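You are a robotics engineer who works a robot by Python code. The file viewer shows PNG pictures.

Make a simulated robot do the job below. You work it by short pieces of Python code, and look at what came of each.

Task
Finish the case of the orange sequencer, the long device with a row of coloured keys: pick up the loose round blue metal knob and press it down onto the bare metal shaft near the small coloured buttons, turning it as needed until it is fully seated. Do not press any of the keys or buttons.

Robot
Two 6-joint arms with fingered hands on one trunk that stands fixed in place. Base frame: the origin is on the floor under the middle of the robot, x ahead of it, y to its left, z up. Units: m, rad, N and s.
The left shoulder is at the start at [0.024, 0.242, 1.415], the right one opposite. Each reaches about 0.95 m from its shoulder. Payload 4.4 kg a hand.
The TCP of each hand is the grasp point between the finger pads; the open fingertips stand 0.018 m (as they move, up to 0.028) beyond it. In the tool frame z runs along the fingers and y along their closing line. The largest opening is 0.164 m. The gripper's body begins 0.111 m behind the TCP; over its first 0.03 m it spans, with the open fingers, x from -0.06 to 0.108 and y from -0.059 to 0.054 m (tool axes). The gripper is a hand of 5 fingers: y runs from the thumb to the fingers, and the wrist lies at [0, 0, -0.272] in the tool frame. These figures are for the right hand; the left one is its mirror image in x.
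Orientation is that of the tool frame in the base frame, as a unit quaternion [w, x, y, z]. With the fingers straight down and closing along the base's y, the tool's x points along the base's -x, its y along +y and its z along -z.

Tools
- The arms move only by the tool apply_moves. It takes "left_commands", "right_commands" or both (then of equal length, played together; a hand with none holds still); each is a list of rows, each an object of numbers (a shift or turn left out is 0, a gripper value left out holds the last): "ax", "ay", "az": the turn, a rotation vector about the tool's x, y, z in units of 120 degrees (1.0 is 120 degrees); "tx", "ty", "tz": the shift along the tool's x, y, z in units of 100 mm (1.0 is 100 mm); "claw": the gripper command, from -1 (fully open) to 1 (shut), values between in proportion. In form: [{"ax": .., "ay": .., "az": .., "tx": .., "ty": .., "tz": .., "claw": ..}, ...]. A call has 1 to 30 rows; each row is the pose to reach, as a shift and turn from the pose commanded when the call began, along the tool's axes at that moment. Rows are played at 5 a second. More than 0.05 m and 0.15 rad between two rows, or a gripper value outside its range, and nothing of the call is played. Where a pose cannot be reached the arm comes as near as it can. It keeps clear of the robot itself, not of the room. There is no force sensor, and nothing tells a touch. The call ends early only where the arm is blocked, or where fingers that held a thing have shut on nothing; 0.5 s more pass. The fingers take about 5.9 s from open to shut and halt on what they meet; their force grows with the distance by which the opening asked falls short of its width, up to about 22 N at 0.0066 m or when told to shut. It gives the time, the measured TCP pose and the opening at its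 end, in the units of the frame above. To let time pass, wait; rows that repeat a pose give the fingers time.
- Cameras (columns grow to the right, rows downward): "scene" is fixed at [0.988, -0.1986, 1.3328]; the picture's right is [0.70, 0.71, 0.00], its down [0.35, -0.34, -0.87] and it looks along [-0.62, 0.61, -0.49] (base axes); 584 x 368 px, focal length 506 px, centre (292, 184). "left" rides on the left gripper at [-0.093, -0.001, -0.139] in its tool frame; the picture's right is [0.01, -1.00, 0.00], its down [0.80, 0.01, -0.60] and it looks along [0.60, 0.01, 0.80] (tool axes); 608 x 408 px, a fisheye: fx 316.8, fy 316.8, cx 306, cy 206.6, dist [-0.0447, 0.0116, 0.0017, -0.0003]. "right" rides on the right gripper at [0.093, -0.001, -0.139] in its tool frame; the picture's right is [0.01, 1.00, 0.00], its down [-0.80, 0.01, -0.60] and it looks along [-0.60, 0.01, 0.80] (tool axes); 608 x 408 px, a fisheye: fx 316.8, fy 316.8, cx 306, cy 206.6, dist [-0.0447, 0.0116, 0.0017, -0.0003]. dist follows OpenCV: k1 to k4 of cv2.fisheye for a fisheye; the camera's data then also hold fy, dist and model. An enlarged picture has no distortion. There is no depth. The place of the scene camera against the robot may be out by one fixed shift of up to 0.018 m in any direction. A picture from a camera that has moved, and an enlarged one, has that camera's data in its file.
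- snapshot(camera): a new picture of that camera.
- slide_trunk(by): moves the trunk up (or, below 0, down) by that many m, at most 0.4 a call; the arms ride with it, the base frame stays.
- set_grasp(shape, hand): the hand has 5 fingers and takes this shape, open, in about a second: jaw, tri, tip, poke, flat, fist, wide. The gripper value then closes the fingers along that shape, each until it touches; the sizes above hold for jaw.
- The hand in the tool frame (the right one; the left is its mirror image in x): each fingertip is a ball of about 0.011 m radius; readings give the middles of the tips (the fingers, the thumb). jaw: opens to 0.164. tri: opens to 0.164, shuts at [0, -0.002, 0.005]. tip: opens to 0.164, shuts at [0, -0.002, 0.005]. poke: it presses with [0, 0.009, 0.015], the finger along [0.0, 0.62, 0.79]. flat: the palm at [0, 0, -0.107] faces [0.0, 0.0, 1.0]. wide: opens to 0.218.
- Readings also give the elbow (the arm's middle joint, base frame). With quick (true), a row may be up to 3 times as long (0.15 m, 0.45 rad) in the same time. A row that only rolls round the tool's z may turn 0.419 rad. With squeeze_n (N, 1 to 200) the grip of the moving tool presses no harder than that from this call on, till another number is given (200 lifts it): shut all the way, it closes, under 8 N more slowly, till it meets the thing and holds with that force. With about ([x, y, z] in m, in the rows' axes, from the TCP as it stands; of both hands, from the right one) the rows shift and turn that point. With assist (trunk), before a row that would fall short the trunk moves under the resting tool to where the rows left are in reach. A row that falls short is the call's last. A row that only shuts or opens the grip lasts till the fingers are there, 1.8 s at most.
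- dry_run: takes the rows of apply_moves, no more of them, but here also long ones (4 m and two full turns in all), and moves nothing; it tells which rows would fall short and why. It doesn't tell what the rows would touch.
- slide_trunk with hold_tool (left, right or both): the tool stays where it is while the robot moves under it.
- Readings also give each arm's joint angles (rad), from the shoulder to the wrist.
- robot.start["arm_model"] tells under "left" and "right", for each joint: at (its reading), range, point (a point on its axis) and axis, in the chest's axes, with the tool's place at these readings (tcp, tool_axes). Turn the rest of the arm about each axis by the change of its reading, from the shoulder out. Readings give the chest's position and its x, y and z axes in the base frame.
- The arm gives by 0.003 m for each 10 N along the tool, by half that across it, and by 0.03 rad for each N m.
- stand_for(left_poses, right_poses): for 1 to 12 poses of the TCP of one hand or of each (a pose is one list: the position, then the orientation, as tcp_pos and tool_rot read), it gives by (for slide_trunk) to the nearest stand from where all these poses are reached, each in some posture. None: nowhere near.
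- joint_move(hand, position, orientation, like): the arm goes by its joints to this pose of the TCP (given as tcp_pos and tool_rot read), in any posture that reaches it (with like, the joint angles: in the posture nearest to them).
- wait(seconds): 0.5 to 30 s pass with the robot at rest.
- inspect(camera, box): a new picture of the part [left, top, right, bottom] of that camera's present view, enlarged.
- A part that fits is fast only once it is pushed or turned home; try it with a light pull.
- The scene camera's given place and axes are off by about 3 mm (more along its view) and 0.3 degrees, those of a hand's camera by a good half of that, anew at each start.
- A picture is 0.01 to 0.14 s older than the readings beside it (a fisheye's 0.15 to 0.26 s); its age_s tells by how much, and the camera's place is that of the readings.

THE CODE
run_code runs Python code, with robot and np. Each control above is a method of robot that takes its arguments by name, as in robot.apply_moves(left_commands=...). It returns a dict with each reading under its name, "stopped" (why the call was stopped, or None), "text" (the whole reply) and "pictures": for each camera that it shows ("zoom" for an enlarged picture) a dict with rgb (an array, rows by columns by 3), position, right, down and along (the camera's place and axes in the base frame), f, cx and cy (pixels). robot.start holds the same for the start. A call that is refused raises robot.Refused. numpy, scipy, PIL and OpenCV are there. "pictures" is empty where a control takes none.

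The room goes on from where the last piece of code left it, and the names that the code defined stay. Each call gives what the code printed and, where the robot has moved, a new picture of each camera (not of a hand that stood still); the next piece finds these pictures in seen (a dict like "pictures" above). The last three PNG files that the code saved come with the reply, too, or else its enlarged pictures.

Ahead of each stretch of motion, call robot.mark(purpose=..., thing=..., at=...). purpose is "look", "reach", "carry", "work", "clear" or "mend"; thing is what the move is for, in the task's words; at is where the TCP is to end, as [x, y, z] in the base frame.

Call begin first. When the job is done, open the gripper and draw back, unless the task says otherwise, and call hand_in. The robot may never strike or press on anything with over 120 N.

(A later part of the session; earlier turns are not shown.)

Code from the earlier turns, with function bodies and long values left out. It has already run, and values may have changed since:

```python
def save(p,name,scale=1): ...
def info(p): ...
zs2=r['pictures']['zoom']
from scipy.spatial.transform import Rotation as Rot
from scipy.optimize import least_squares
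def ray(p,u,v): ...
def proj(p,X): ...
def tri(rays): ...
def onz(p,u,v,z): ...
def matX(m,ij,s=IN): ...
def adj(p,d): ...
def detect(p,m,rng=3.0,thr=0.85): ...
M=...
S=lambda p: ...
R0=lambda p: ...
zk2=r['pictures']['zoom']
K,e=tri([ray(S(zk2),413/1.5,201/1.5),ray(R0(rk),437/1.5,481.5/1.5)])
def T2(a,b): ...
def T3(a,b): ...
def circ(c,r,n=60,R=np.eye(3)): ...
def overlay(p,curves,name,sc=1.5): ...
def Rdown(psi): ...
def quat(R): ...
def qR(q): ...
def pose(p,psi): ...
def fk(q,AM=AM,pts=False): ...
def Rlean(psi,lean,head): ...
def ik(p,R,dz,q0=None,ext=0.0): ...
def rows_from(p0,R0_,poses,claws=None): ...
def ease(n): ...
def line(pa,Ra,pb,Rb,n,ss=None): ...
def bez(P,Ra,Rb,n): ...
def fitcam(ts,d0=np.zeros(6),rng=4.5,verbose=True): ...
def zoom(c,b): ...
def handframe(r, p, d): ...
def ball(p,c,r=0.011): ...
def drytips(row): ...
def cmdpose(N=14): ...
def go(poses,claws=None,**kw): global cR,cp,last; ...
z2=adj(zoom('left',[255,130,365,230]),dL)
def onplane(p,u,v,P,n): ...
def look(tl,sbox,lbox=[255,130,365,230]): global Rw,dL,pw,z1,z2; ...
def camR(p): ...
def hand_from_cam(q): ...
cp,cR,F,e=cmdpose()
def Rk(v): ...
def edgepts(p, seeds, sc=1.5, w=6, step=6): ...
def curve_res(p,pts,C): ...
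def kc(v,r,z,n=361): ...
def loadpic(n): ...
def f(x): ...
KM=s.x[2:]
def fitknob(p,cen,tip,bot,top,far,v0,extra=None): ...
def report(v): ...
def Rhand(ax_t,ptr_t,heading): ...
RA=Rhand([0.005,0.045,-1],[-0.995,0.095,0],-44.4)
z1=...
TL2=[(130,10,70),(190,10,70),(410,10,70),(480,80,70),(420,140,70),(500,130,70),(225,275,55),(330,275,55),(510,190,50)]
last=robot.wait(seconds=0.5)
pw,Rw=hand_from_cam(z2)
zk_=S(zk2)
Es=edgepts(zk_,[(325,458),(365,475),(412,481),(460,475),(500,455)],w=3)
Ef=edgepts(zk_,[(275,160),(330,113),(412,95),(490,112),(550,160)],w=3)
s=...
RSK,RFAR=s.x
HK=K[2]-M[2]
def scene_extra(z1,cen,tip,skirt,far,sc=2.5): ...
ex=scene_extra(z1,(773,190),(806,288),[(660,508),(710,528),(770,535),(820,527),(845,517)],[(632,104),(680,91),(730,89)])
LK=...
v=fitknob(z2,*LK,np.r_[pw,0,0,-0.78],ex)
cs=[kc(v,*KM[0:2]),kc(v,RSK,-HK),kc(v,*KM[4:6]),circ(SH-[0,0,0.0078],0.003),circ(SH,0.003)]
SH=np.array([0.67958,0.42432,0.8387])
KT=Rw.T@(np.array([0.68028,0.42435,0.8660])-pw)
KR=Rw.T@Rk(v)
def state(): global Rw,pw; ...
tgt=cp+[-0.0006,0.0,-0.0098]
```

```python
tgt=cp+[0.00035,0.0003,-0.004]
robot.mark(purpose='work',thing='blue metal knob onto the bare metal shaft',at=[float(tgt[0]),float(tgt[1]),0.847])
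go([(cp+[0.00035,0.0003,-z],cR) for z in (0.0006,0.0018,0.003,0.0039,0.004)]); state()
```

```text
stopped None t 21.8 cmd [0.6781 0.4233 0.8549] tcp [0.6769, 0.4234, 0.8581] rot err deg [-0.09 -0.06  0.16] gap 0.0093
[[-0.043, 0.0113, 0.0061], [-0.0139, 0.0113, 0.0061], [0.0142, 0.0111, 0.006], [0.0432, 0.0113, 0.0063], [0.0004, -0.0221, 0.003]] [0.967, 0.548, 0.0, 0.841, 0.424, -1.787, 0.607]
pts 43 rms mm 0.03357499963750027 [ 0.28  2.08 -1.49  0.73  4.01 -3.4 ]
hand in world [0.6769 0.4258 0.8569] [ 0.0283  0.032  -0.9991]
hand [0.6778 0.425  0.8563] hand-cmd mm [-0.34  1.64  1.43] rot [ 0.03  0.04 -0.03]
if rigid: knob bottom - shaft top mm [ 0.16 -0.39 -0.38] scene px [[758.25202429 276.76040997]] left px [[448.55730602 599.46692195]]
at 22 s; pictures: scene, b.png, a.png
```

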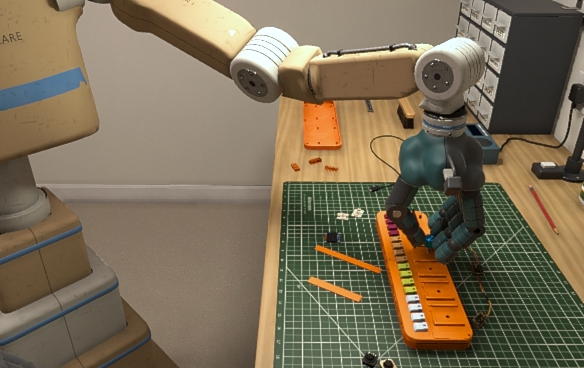

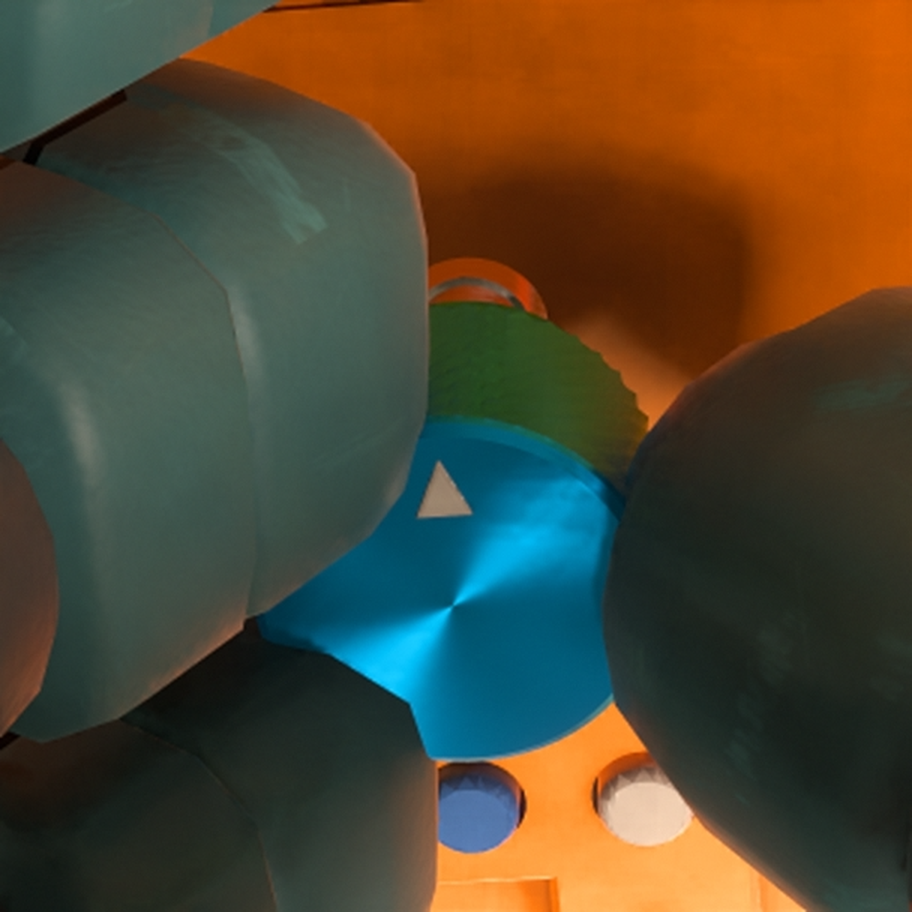

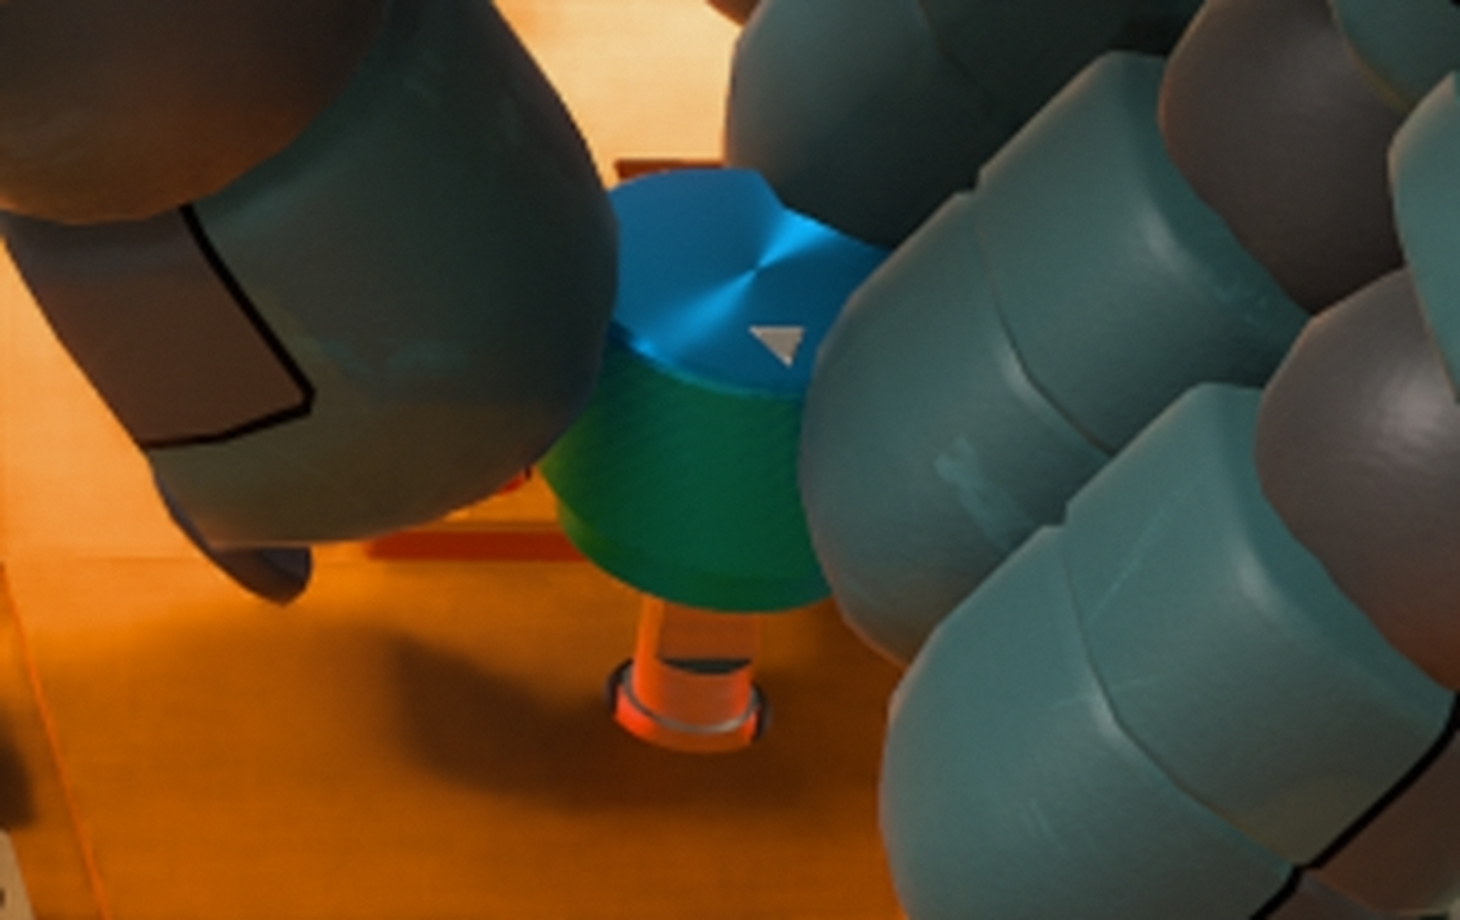

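```python
X,e=tri([ray(z1,757/2.5,270/2.5),ray(z2,453/1.5,605/1.5)]); print((X-SH-[0,0,HK])*1000,e)
ex=scene_extra(z1,(757,270),(789,367),[(570,540),(640,591),(700,608),(760,612),(800,607),(825,599)],[(616,187),(665,173),(720,169)])
LK=((453,605),(439,460),[(433,306),(470,301),(525,309),(575,336),(614,372),(643,413)],[(430,422),(476,422),(534,436),(583,460),(612,486)],[(441,758),(476,760),(536,748),(584,724),(608,704)])
v=fitknob(z2,*LK,np.r_[X,0,0,-0.78],ex); report(v); print('bottom',(v[:3]-Rk(v)[:,2]*HK-SH)*1000)
cs=[kc(v,*KM[0:2]),kc(v,RSK,-HK),kc(v,0.003,-HK),circ(SH-[0,0,0.008],0.003),circ(SH,0.003),circ(SH-[0,0,0.012],0.0042)]
overlay(z1,cs,'a.png',2.5);overlay(z2,cs,'b.png'); overlay(S(zs2),cs[3:],'c.png',2.5)
```

```text
[ 0.07842841 -0.56129601  0.00853948] [5.696089949568925e-05, 5.69608994954071e-05]
rms px 1.812942129468569
knob top [0.6797 0.4235 0.8552] axis [ 0.009 -0.013  1.   ] pointer -45.3 | tool pos [-2.39  0.43  1.06] axis [-0.009  0.043 -0.999] ptr [-0.997  0.079  0.013]
bottom [-0.0357895  -0.64775944  0.20682623]
at 22 s; pictures: a.png, b.png, c.png
```

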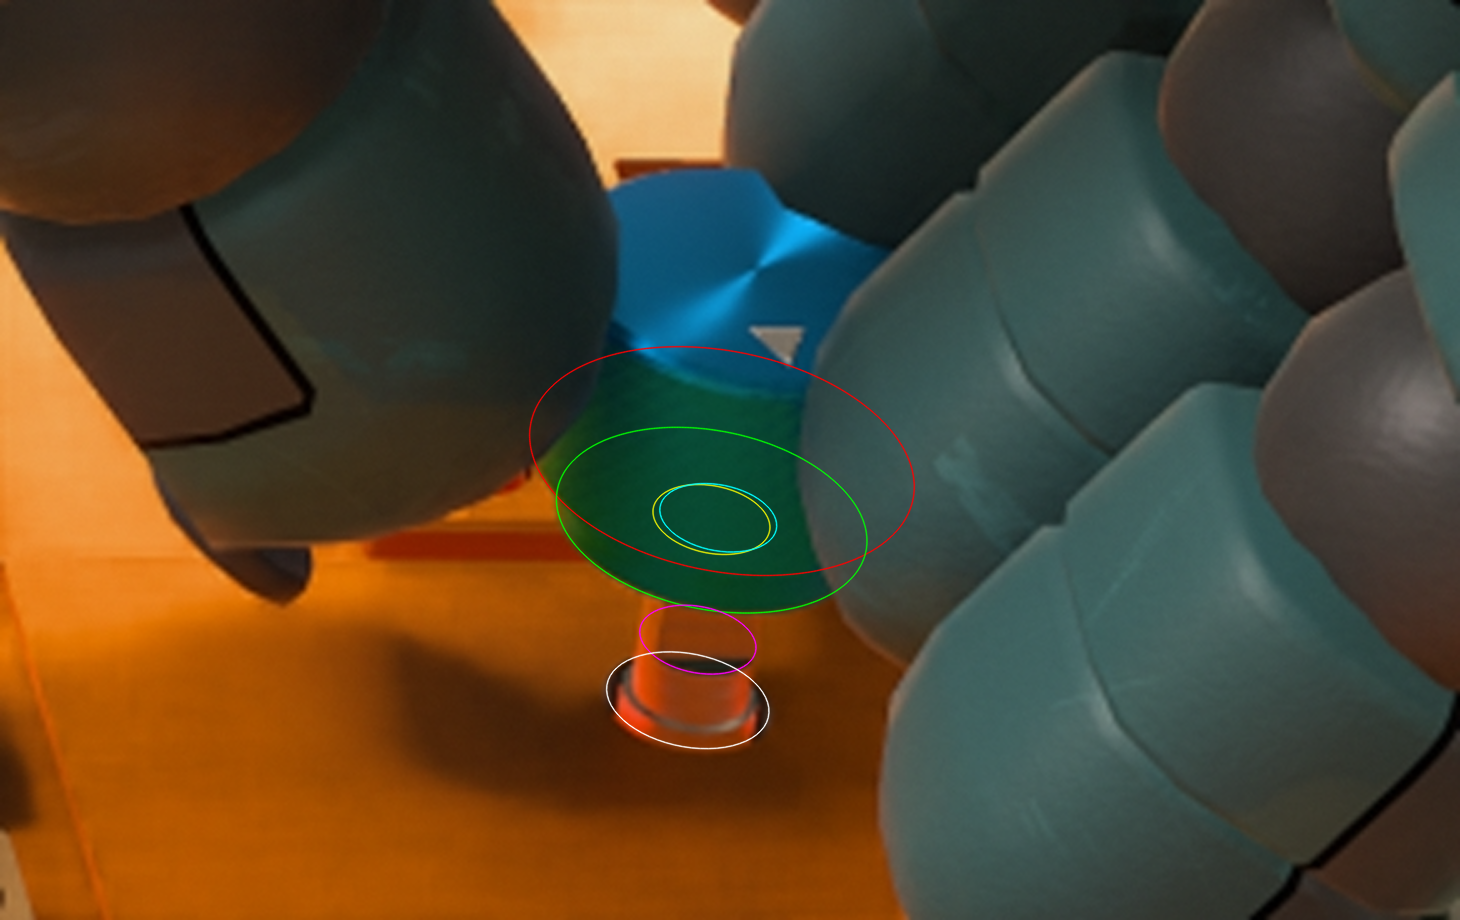

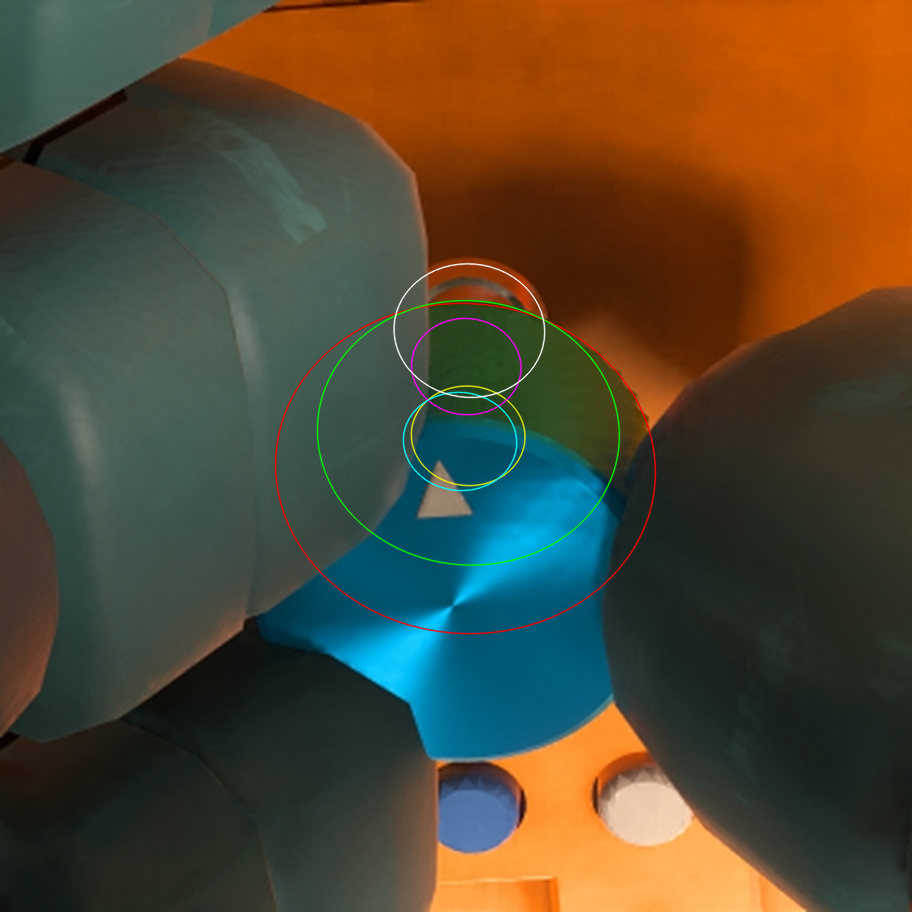

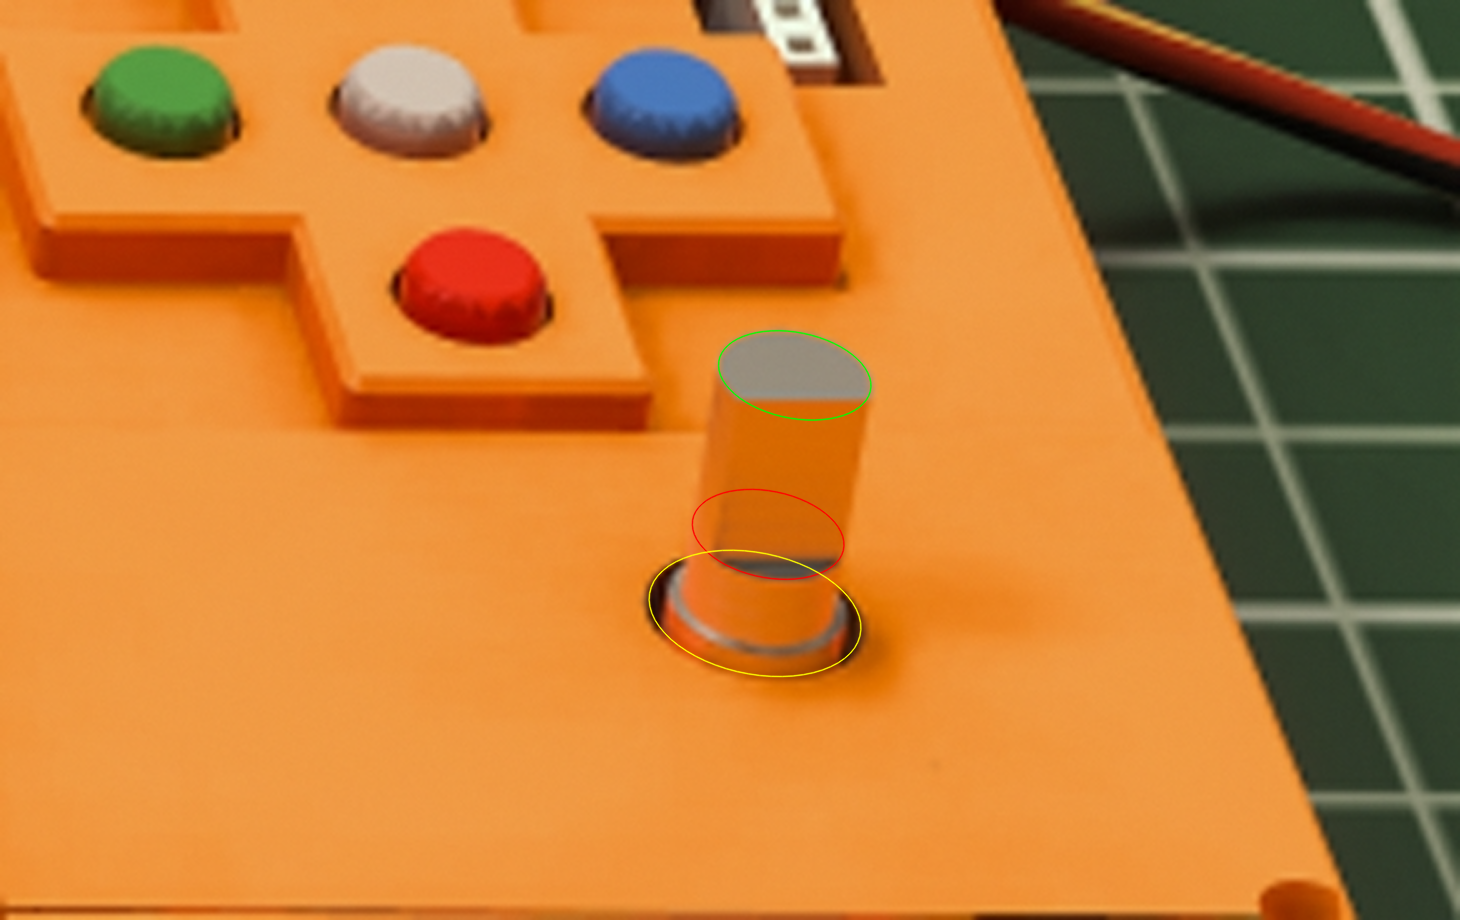

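```python
KB=np.array([0,-0.0001,0.0176])
kb0=cp+cR@KB   # commanded place of the knob's underside
def kp(turn,d):
    R=Rot.from_rotvec([0,0,np.radians(turn)]).as_matrix()@RA
    return (kb0+np.array(d)/1000-R@KB,R)
robot.mark(purpose='work',thing='blue metal knob onto the bare metal shaft',at=[float(cp[0]),float(cp[1]),0.847])
go([kp(2,(0,0.2,1.8)),kp(6,(0,0.6,2.2)),kp(9,(0,0.8,2.0)),kp(6,(0,0.8,1.7)),kp(3,(0,0.8,1.5)),kp(0,(0,0.8,1.3)),kp(-3,(0,0.8,1.3)),kp(-4,(0,0.8,1.3))]); state()
```

```text
stopped None t 23.7 cmd [0.6781 0.4242 0.8562] tcp [0.677, 0.4238, 0.8576] rot err deg [-0.12  0.32 -0.14] gap 0.0092
[[-0.043, 0.0113, 0.0061], [-0.0139, 0.0113, 0.0061], [0.0142, 0.0111, 0.006], [0.0432, 0.0113, 0.0063], [0.0004, -0.0221, 0.003]] [0.97, 0.548, 0.0, 0.834, 0.428, -1.789, 0.532]
pts 44 rms mm 0.028914528537552737 [ 2.08  3.57 -2.02  1.41  1.07 16.34]
hand in world [0.6776 0.4267 0.8557] [ 0.0264  0.0302 -0.9992]
hand [0.6786 0.426  0.855 ] hand-cmd mm [ 0.47  1.8  -1.18] rot [-0.04  0.42  0.87]
if rigid: knob bottom - shaft top mm [ 0.75  0.48 -1.69] scene px [[775.62868109 295.85682862]] left px [[449.05358707 599.53176641]]
at 24 s; pictures: scene, left, b.png, a.png
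```

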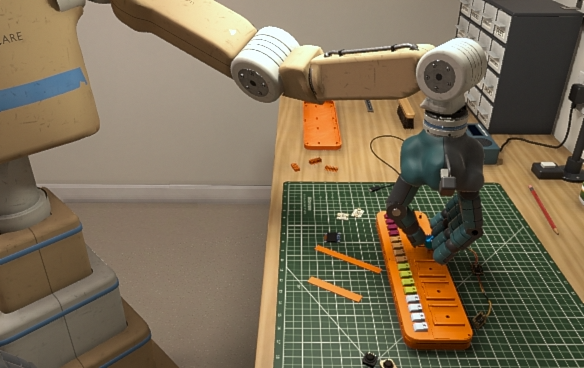

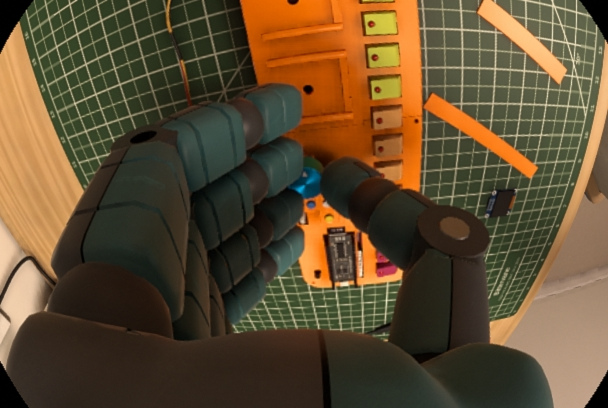

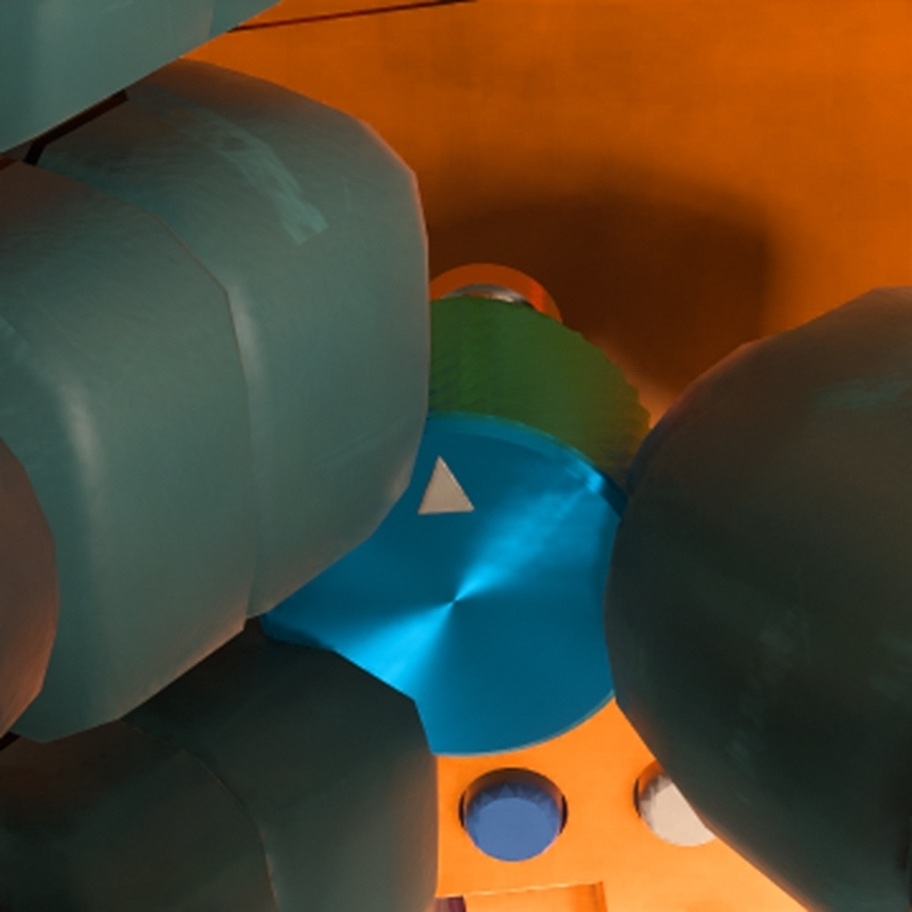

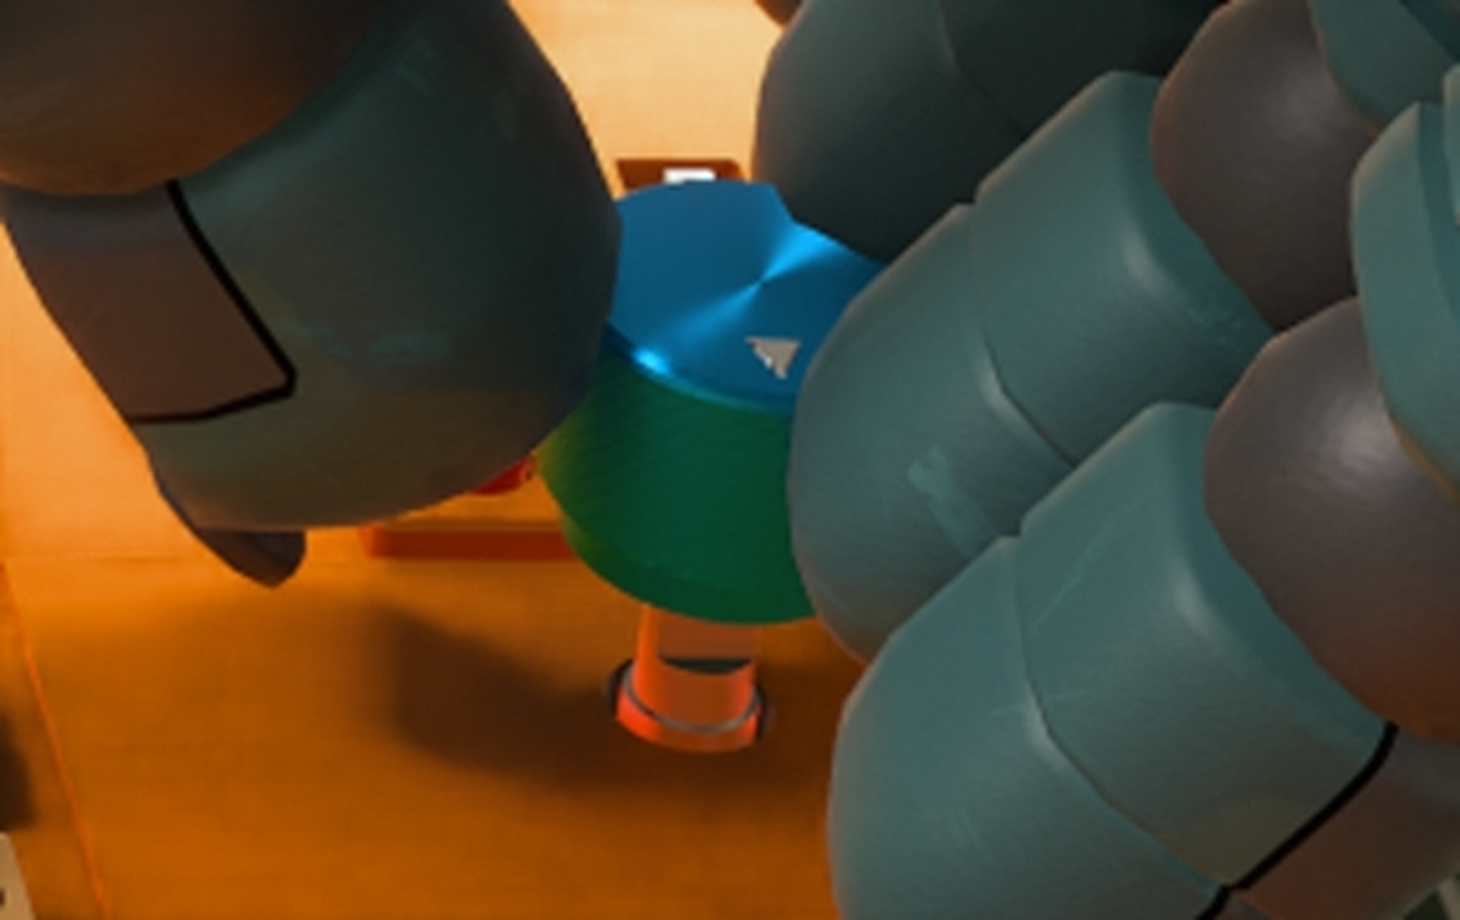

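```python
go([kp(-2,(-0.1,0.6,1.0)),kp(0,(-0.2,0.5,0.0)),kp(0,(-0.2,0.5,-1.3)),kp(0,(-0.2,0.5,-2.6)),kp(0,(-0.2,0.5,-2.7))]); state()
```

```text
stopped None t 24.8 cmd [0.6779 0.4238 0.8522] tcp [0.6777, 0.4246, 0.8528] rot err deg [0.27 0.15 0.06] gap 0.0092
[[-0.043, 0.0113, 0.0061], [-0.0139, 0.0113, 0.0061], [0.0142, 0.0111, 0.006], [0.0432, 0.0113, 0.0063], [0.0004, -0.0221, 0.003]] [0.965, 0.545, 0.0, 0.834, 0.417, -1.782, 0.606]
pts 43 rms mm 0.03408509646570252 [ 0.74  2.19 -1.22 -0.78  2.99 -2.25]
hand in world [0.6782 0.4268 0.8517] [ 0.0255  0.0367 -0.999 ]
hand [0.678  0.4259 0.8525] hand-cmd mm [0.07 2.1  0.35] rot [0.19 0.29 0.01]
if rigid: knob bottom - shaft top mm [ 0.29  0.62 -4.16] scene px [[761.7581954  329.73506452]] left px [[448.91804852 599.30794779]]
at 25 s; pictures: scene, left, b.png, a.png
```

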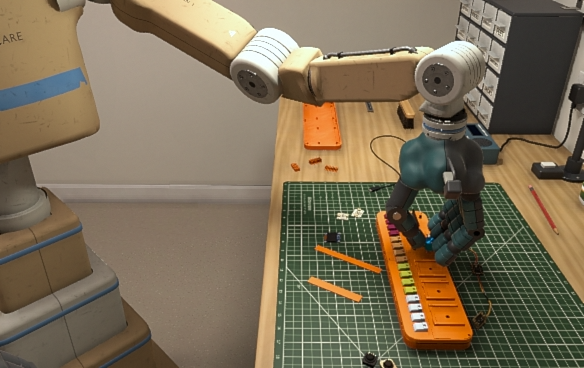

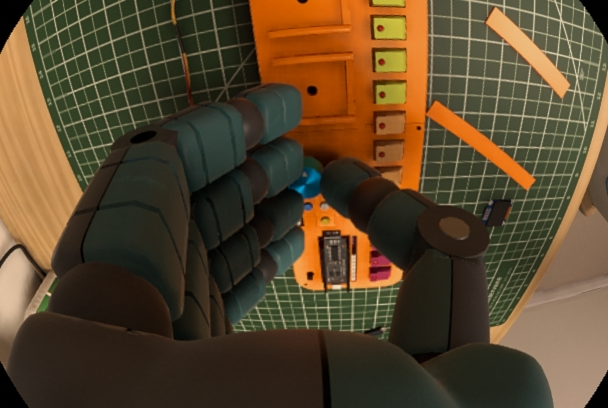

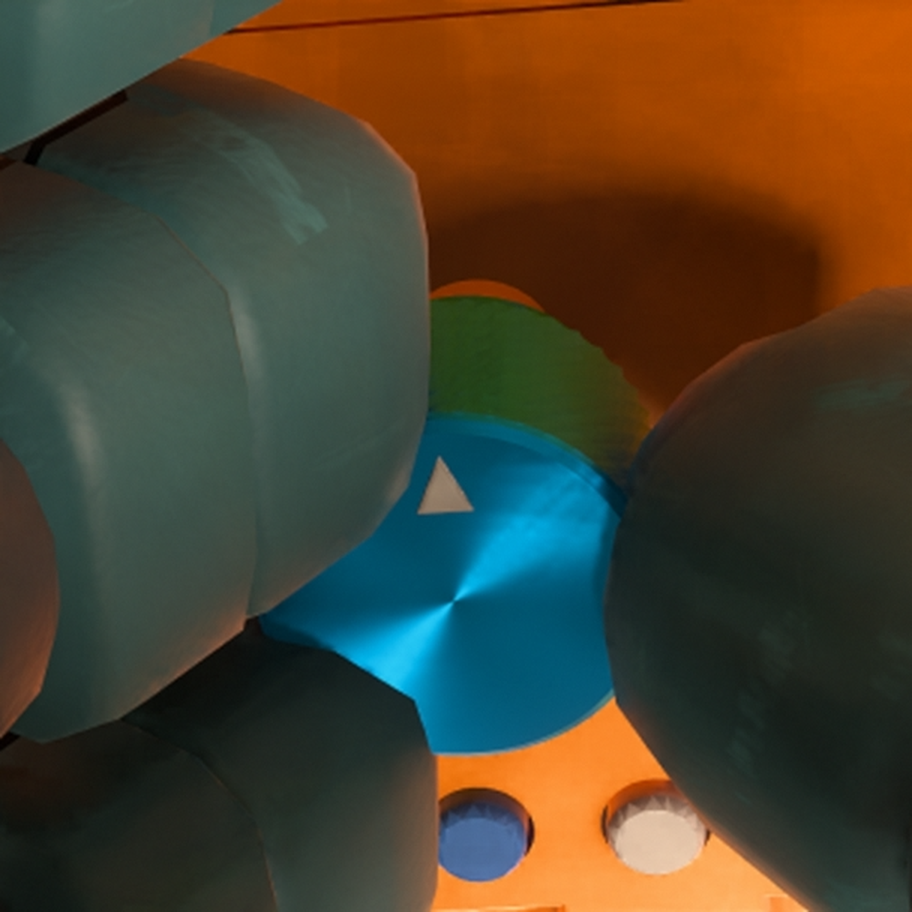

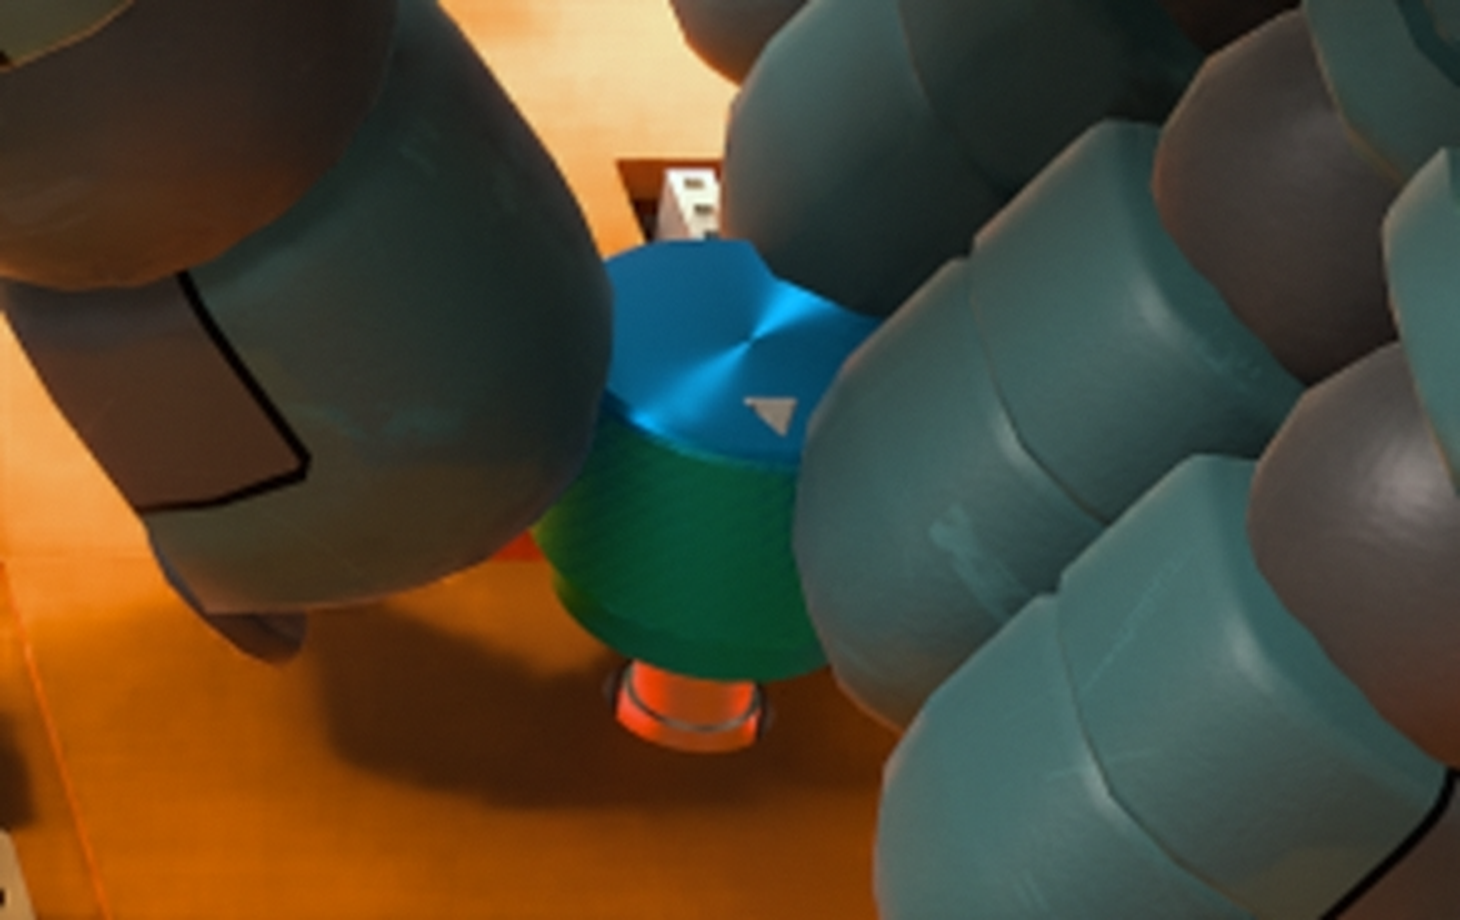

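```python
go([kp(0,(-0.2,0.4,z)) for z in (-4.0,-5.4,-6.6,-6.7)]); state()
for d in range(0,13): print(d,np.round(proj(z1,SH+[0,0,HK-d/1000])[0]*2.5,1))
```

```text
stopped None t 25.7 cmd [0.6779 0.4237 0.8482] tcp [0.6782, 0.4242, 0.849] rot err deg [ 0.06  0.25 -0.09] gap 0.0092
[[-0.043, 0.0113, 0.0061], [-0.0139, 0.0113, 0.0061], [0.0142, 0.0111, 0.006], [0.0432, 0.0113, 0.0063], [0.0004, -0.0221, 0.003]] [0.965, 0.541, 0.0, 0.822, 0.415, -1.77, 0.602]
pts 39 rms mm 0.034154246912157286 [ 0.19  2.4  -1.37  1.42  3.05 -0.61]
hand in world [0.678  0.4268 0.8479] [ 0.0238  0.0353 -0.9991]
hand [0.6779 0.4258 0.8476] hand-cmd mm [ 0.03  2.06 -0.54] rot [ 0.2   0.35 -0.03]
if rigid: knob bottom - shaft top mm [ 0.23  0.48 -9.06] scene px [[746.89905499 406.32363824]] left px [[448.99751717 599.25520031]]
0 [760.4 265.1]
1 [757.8 280.7]
2 [755.2 296.3]
3 [752.6 311.9]
4 [750.  327.4]
5 [747.4 343. ]
6 [744.8 358.5]
7 [742.2 374. ]
8 [739.7 389.4]
9 [737.1 404.9]
10 [734.5 420.3]
11 [731.9 435.7]
12 [729.3 451.1]
at 26 s; pictures: scene, left, b.png, a.png
```

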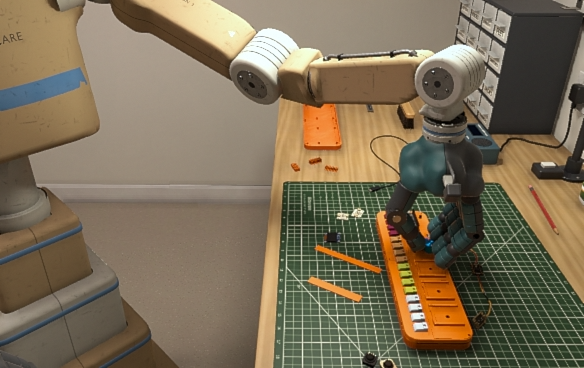

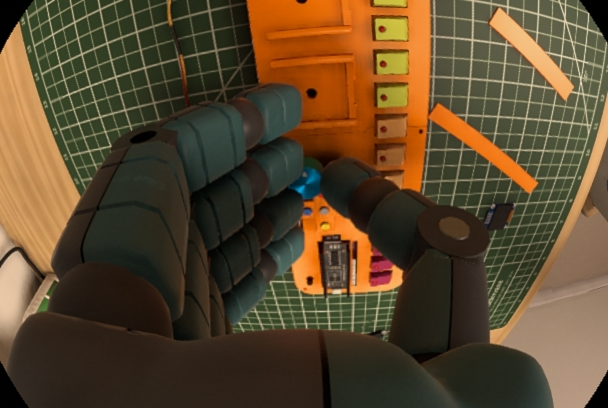

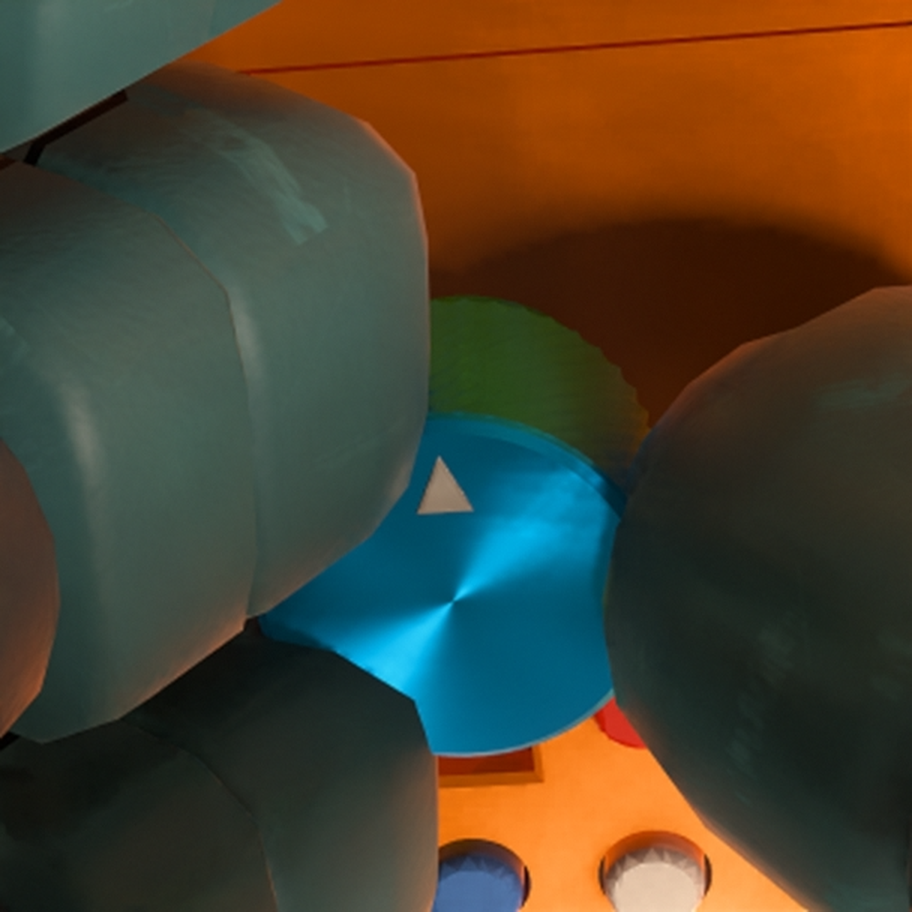

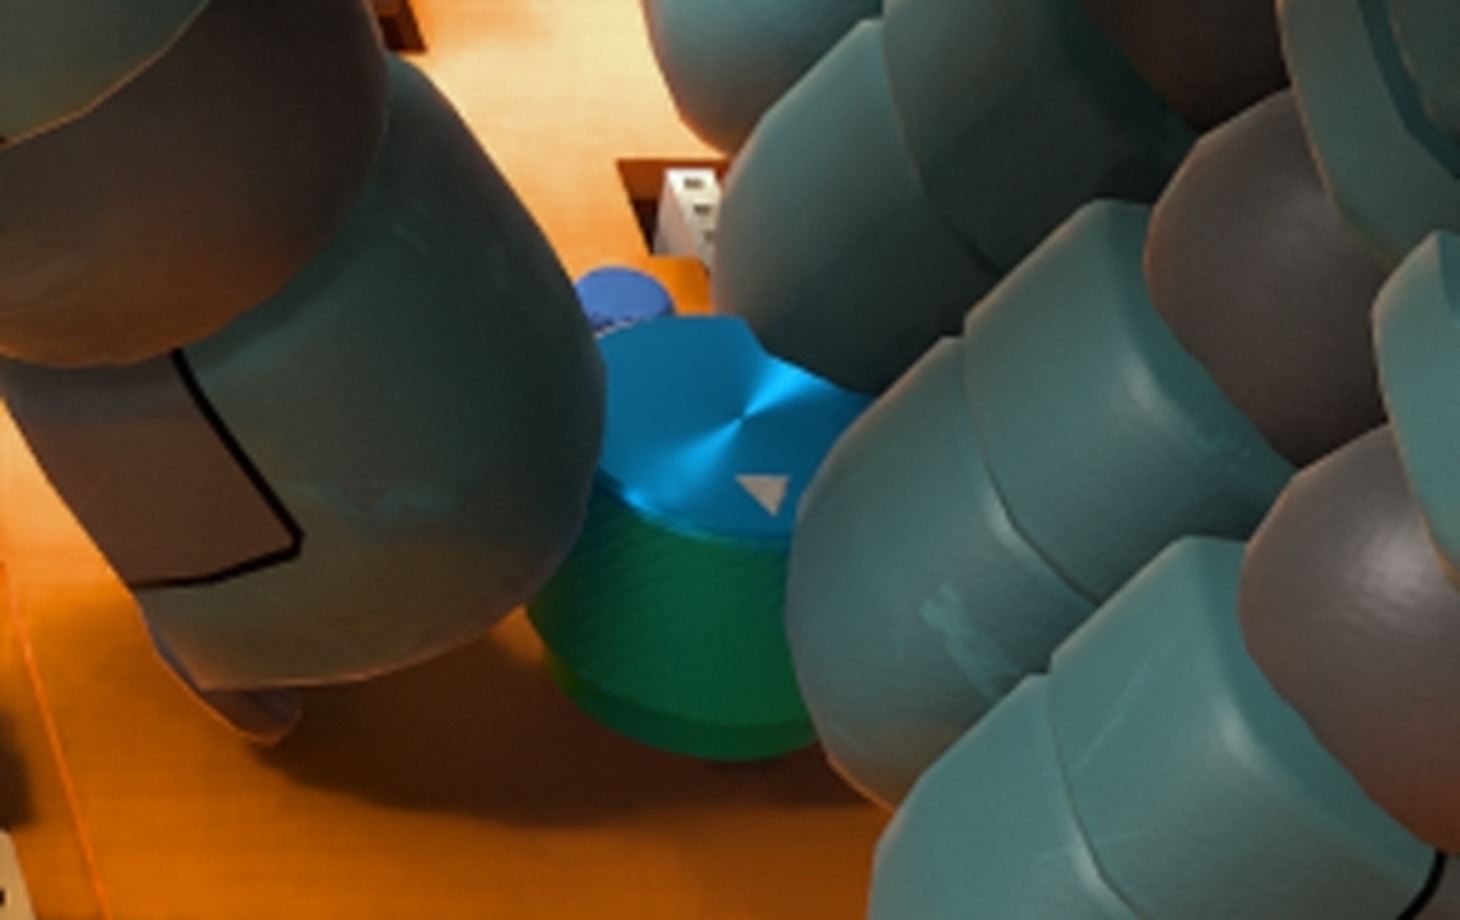

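```python
def kp2(turn,d,lev):
    R=Rot.from_rotvec([0,0,np.radians(turn)]).as_matrix()@RA
    R=R@Rot.from_rotvec([np.radians(lev),0,0]).as_matrix()
    return (kb0+np.array(d)/1000-R@KB,R)
print(RA[:,2],kp2(0,(0,0,0),1)[1][:,2])
assert abs(kp2(0,(0,0,0),1)[1][2,2])>abs(RA[2,2])
go([kp2(0,(-0.3,0.3,z),l) for z,l in ((-7.6,0.4),(-8.7,0.8),(-9.6,1.0),(-10.1,1.0),(-10.2,1.0))]); state()
```

```text
[ 0.03114306  0.03280116 -0.99897657] [ 0.01780969  0.021557   -0.99960898]
stopped None t 26.8 cmd [0.6781 0.4238 0.8447] tcp [0.6776, 0.4247, 0.8472] rot err deg [-0.08  0.24 -0.2 ] gap 0.0093
[[-0.043, 0.0113, 0.0061], [-0.0139, 0.0113, 0.0061], [0.0142, 0.0111, 0.006], [0.0432, 0.0113, 0.0063], [0.0004, -0.0221, 0.003]] [0.99, 0.543, 0.0, 0.768, 0.422, -1.761, 0.585]
pts 41 rms mm 0.03294567976392745 [ 0.03  1.73 -0.88  1.44  2.85 -3.07]
hand in world [0.6775 0.4268 0.8466] [ 0.011   0.0215 -0.9997]
hand [0.6783 0.4258 0.8463] hand-cmd mm [0.23 1.95 1.64] rot [ 0.01  0.37 -0.19]
if rigid: knob bottom - shaft top mm [  0.31   0.21 -10.38] scene px [[748.2484808  429.63052517]] left px [[448.98450795 599.5636277 ]]
at 27 s; pictures: scene, b.png, a.png
```

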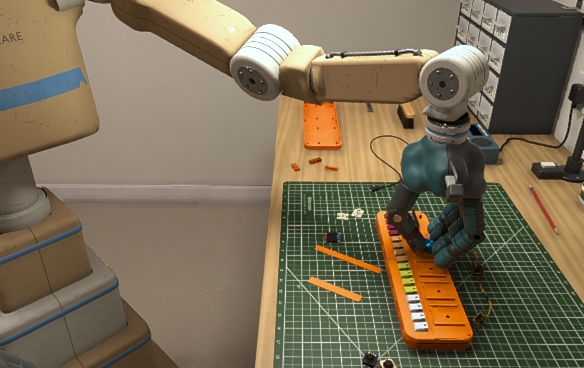

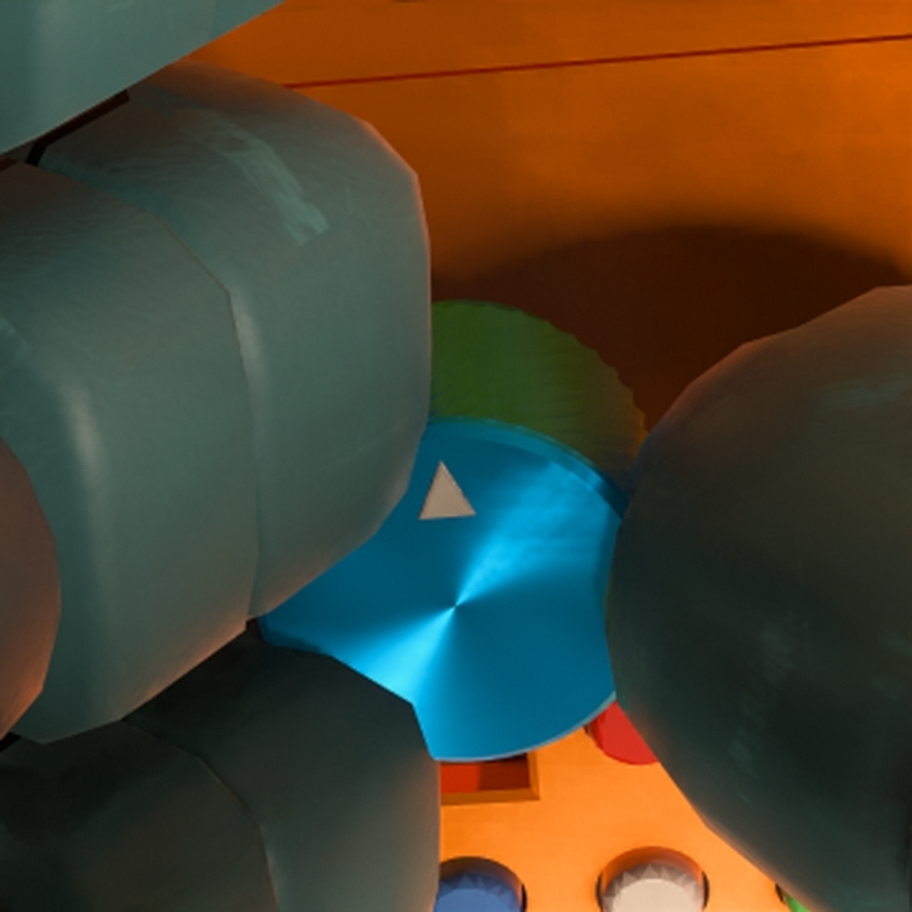

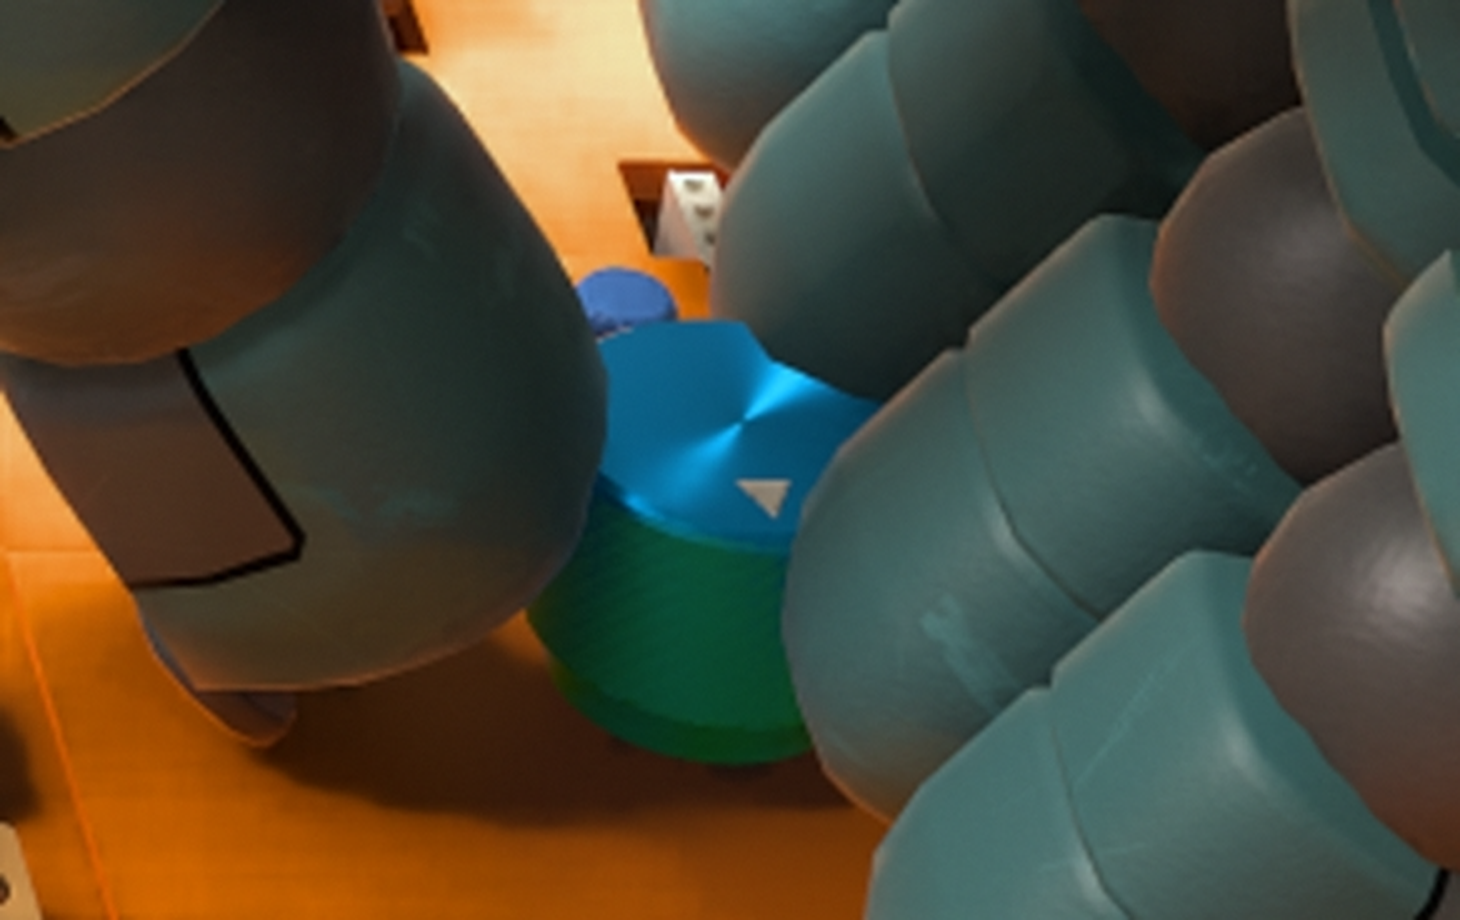

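```python
go([kp2(0,(-0.5,0.2,z),l) for z,l in ((-10.6,1.2),(-11.5,1.5),(-12.6,1.8),(-13.5,2.0),(-13.6,2.0))],[1.0]*5,squeeze_n=20); state()
```

```text
stopped None t 28.0 cmd [0.6781 0.4239 0.8413] tcp [0.6795, 0.4248, 0.8462] rot err deg [ 0.03 -0.03 -0.31] gap 0.0098
[[-0.043, 0.0113, 0.0061], [-0.0139, 0.0113, 0.0061], [0.0142, 0.0111, 0.006], [0.0432, 0.0113, 0.0063], [0.0004, -0.0221, 0.003]] [1.005, 0.543, 0.0, 0.728, 0.426, -1.749, 0.572]
pts 39 rms mm 0.03310440465160815 [-0.17  1.65 -1.04  1.51  3.19 -3.12]
hand in world [0.6791 0.4268 0.8455] [ 0.0019  0.0124 -0.9999]
hand [0.6789 0.4263 0.8455] hand-cmd mm [0.8  2.32 4.17] rot [ 0.16  0.04 -0.25]
if rigid: knob bottom - shaft top mm [  0.78   0.52 -11.24] scene px [[760.47435023 444.17372789]] left px [[449.04602786 599.27257643]]
at 28 s; pictures: scene, b.png, a.png
```

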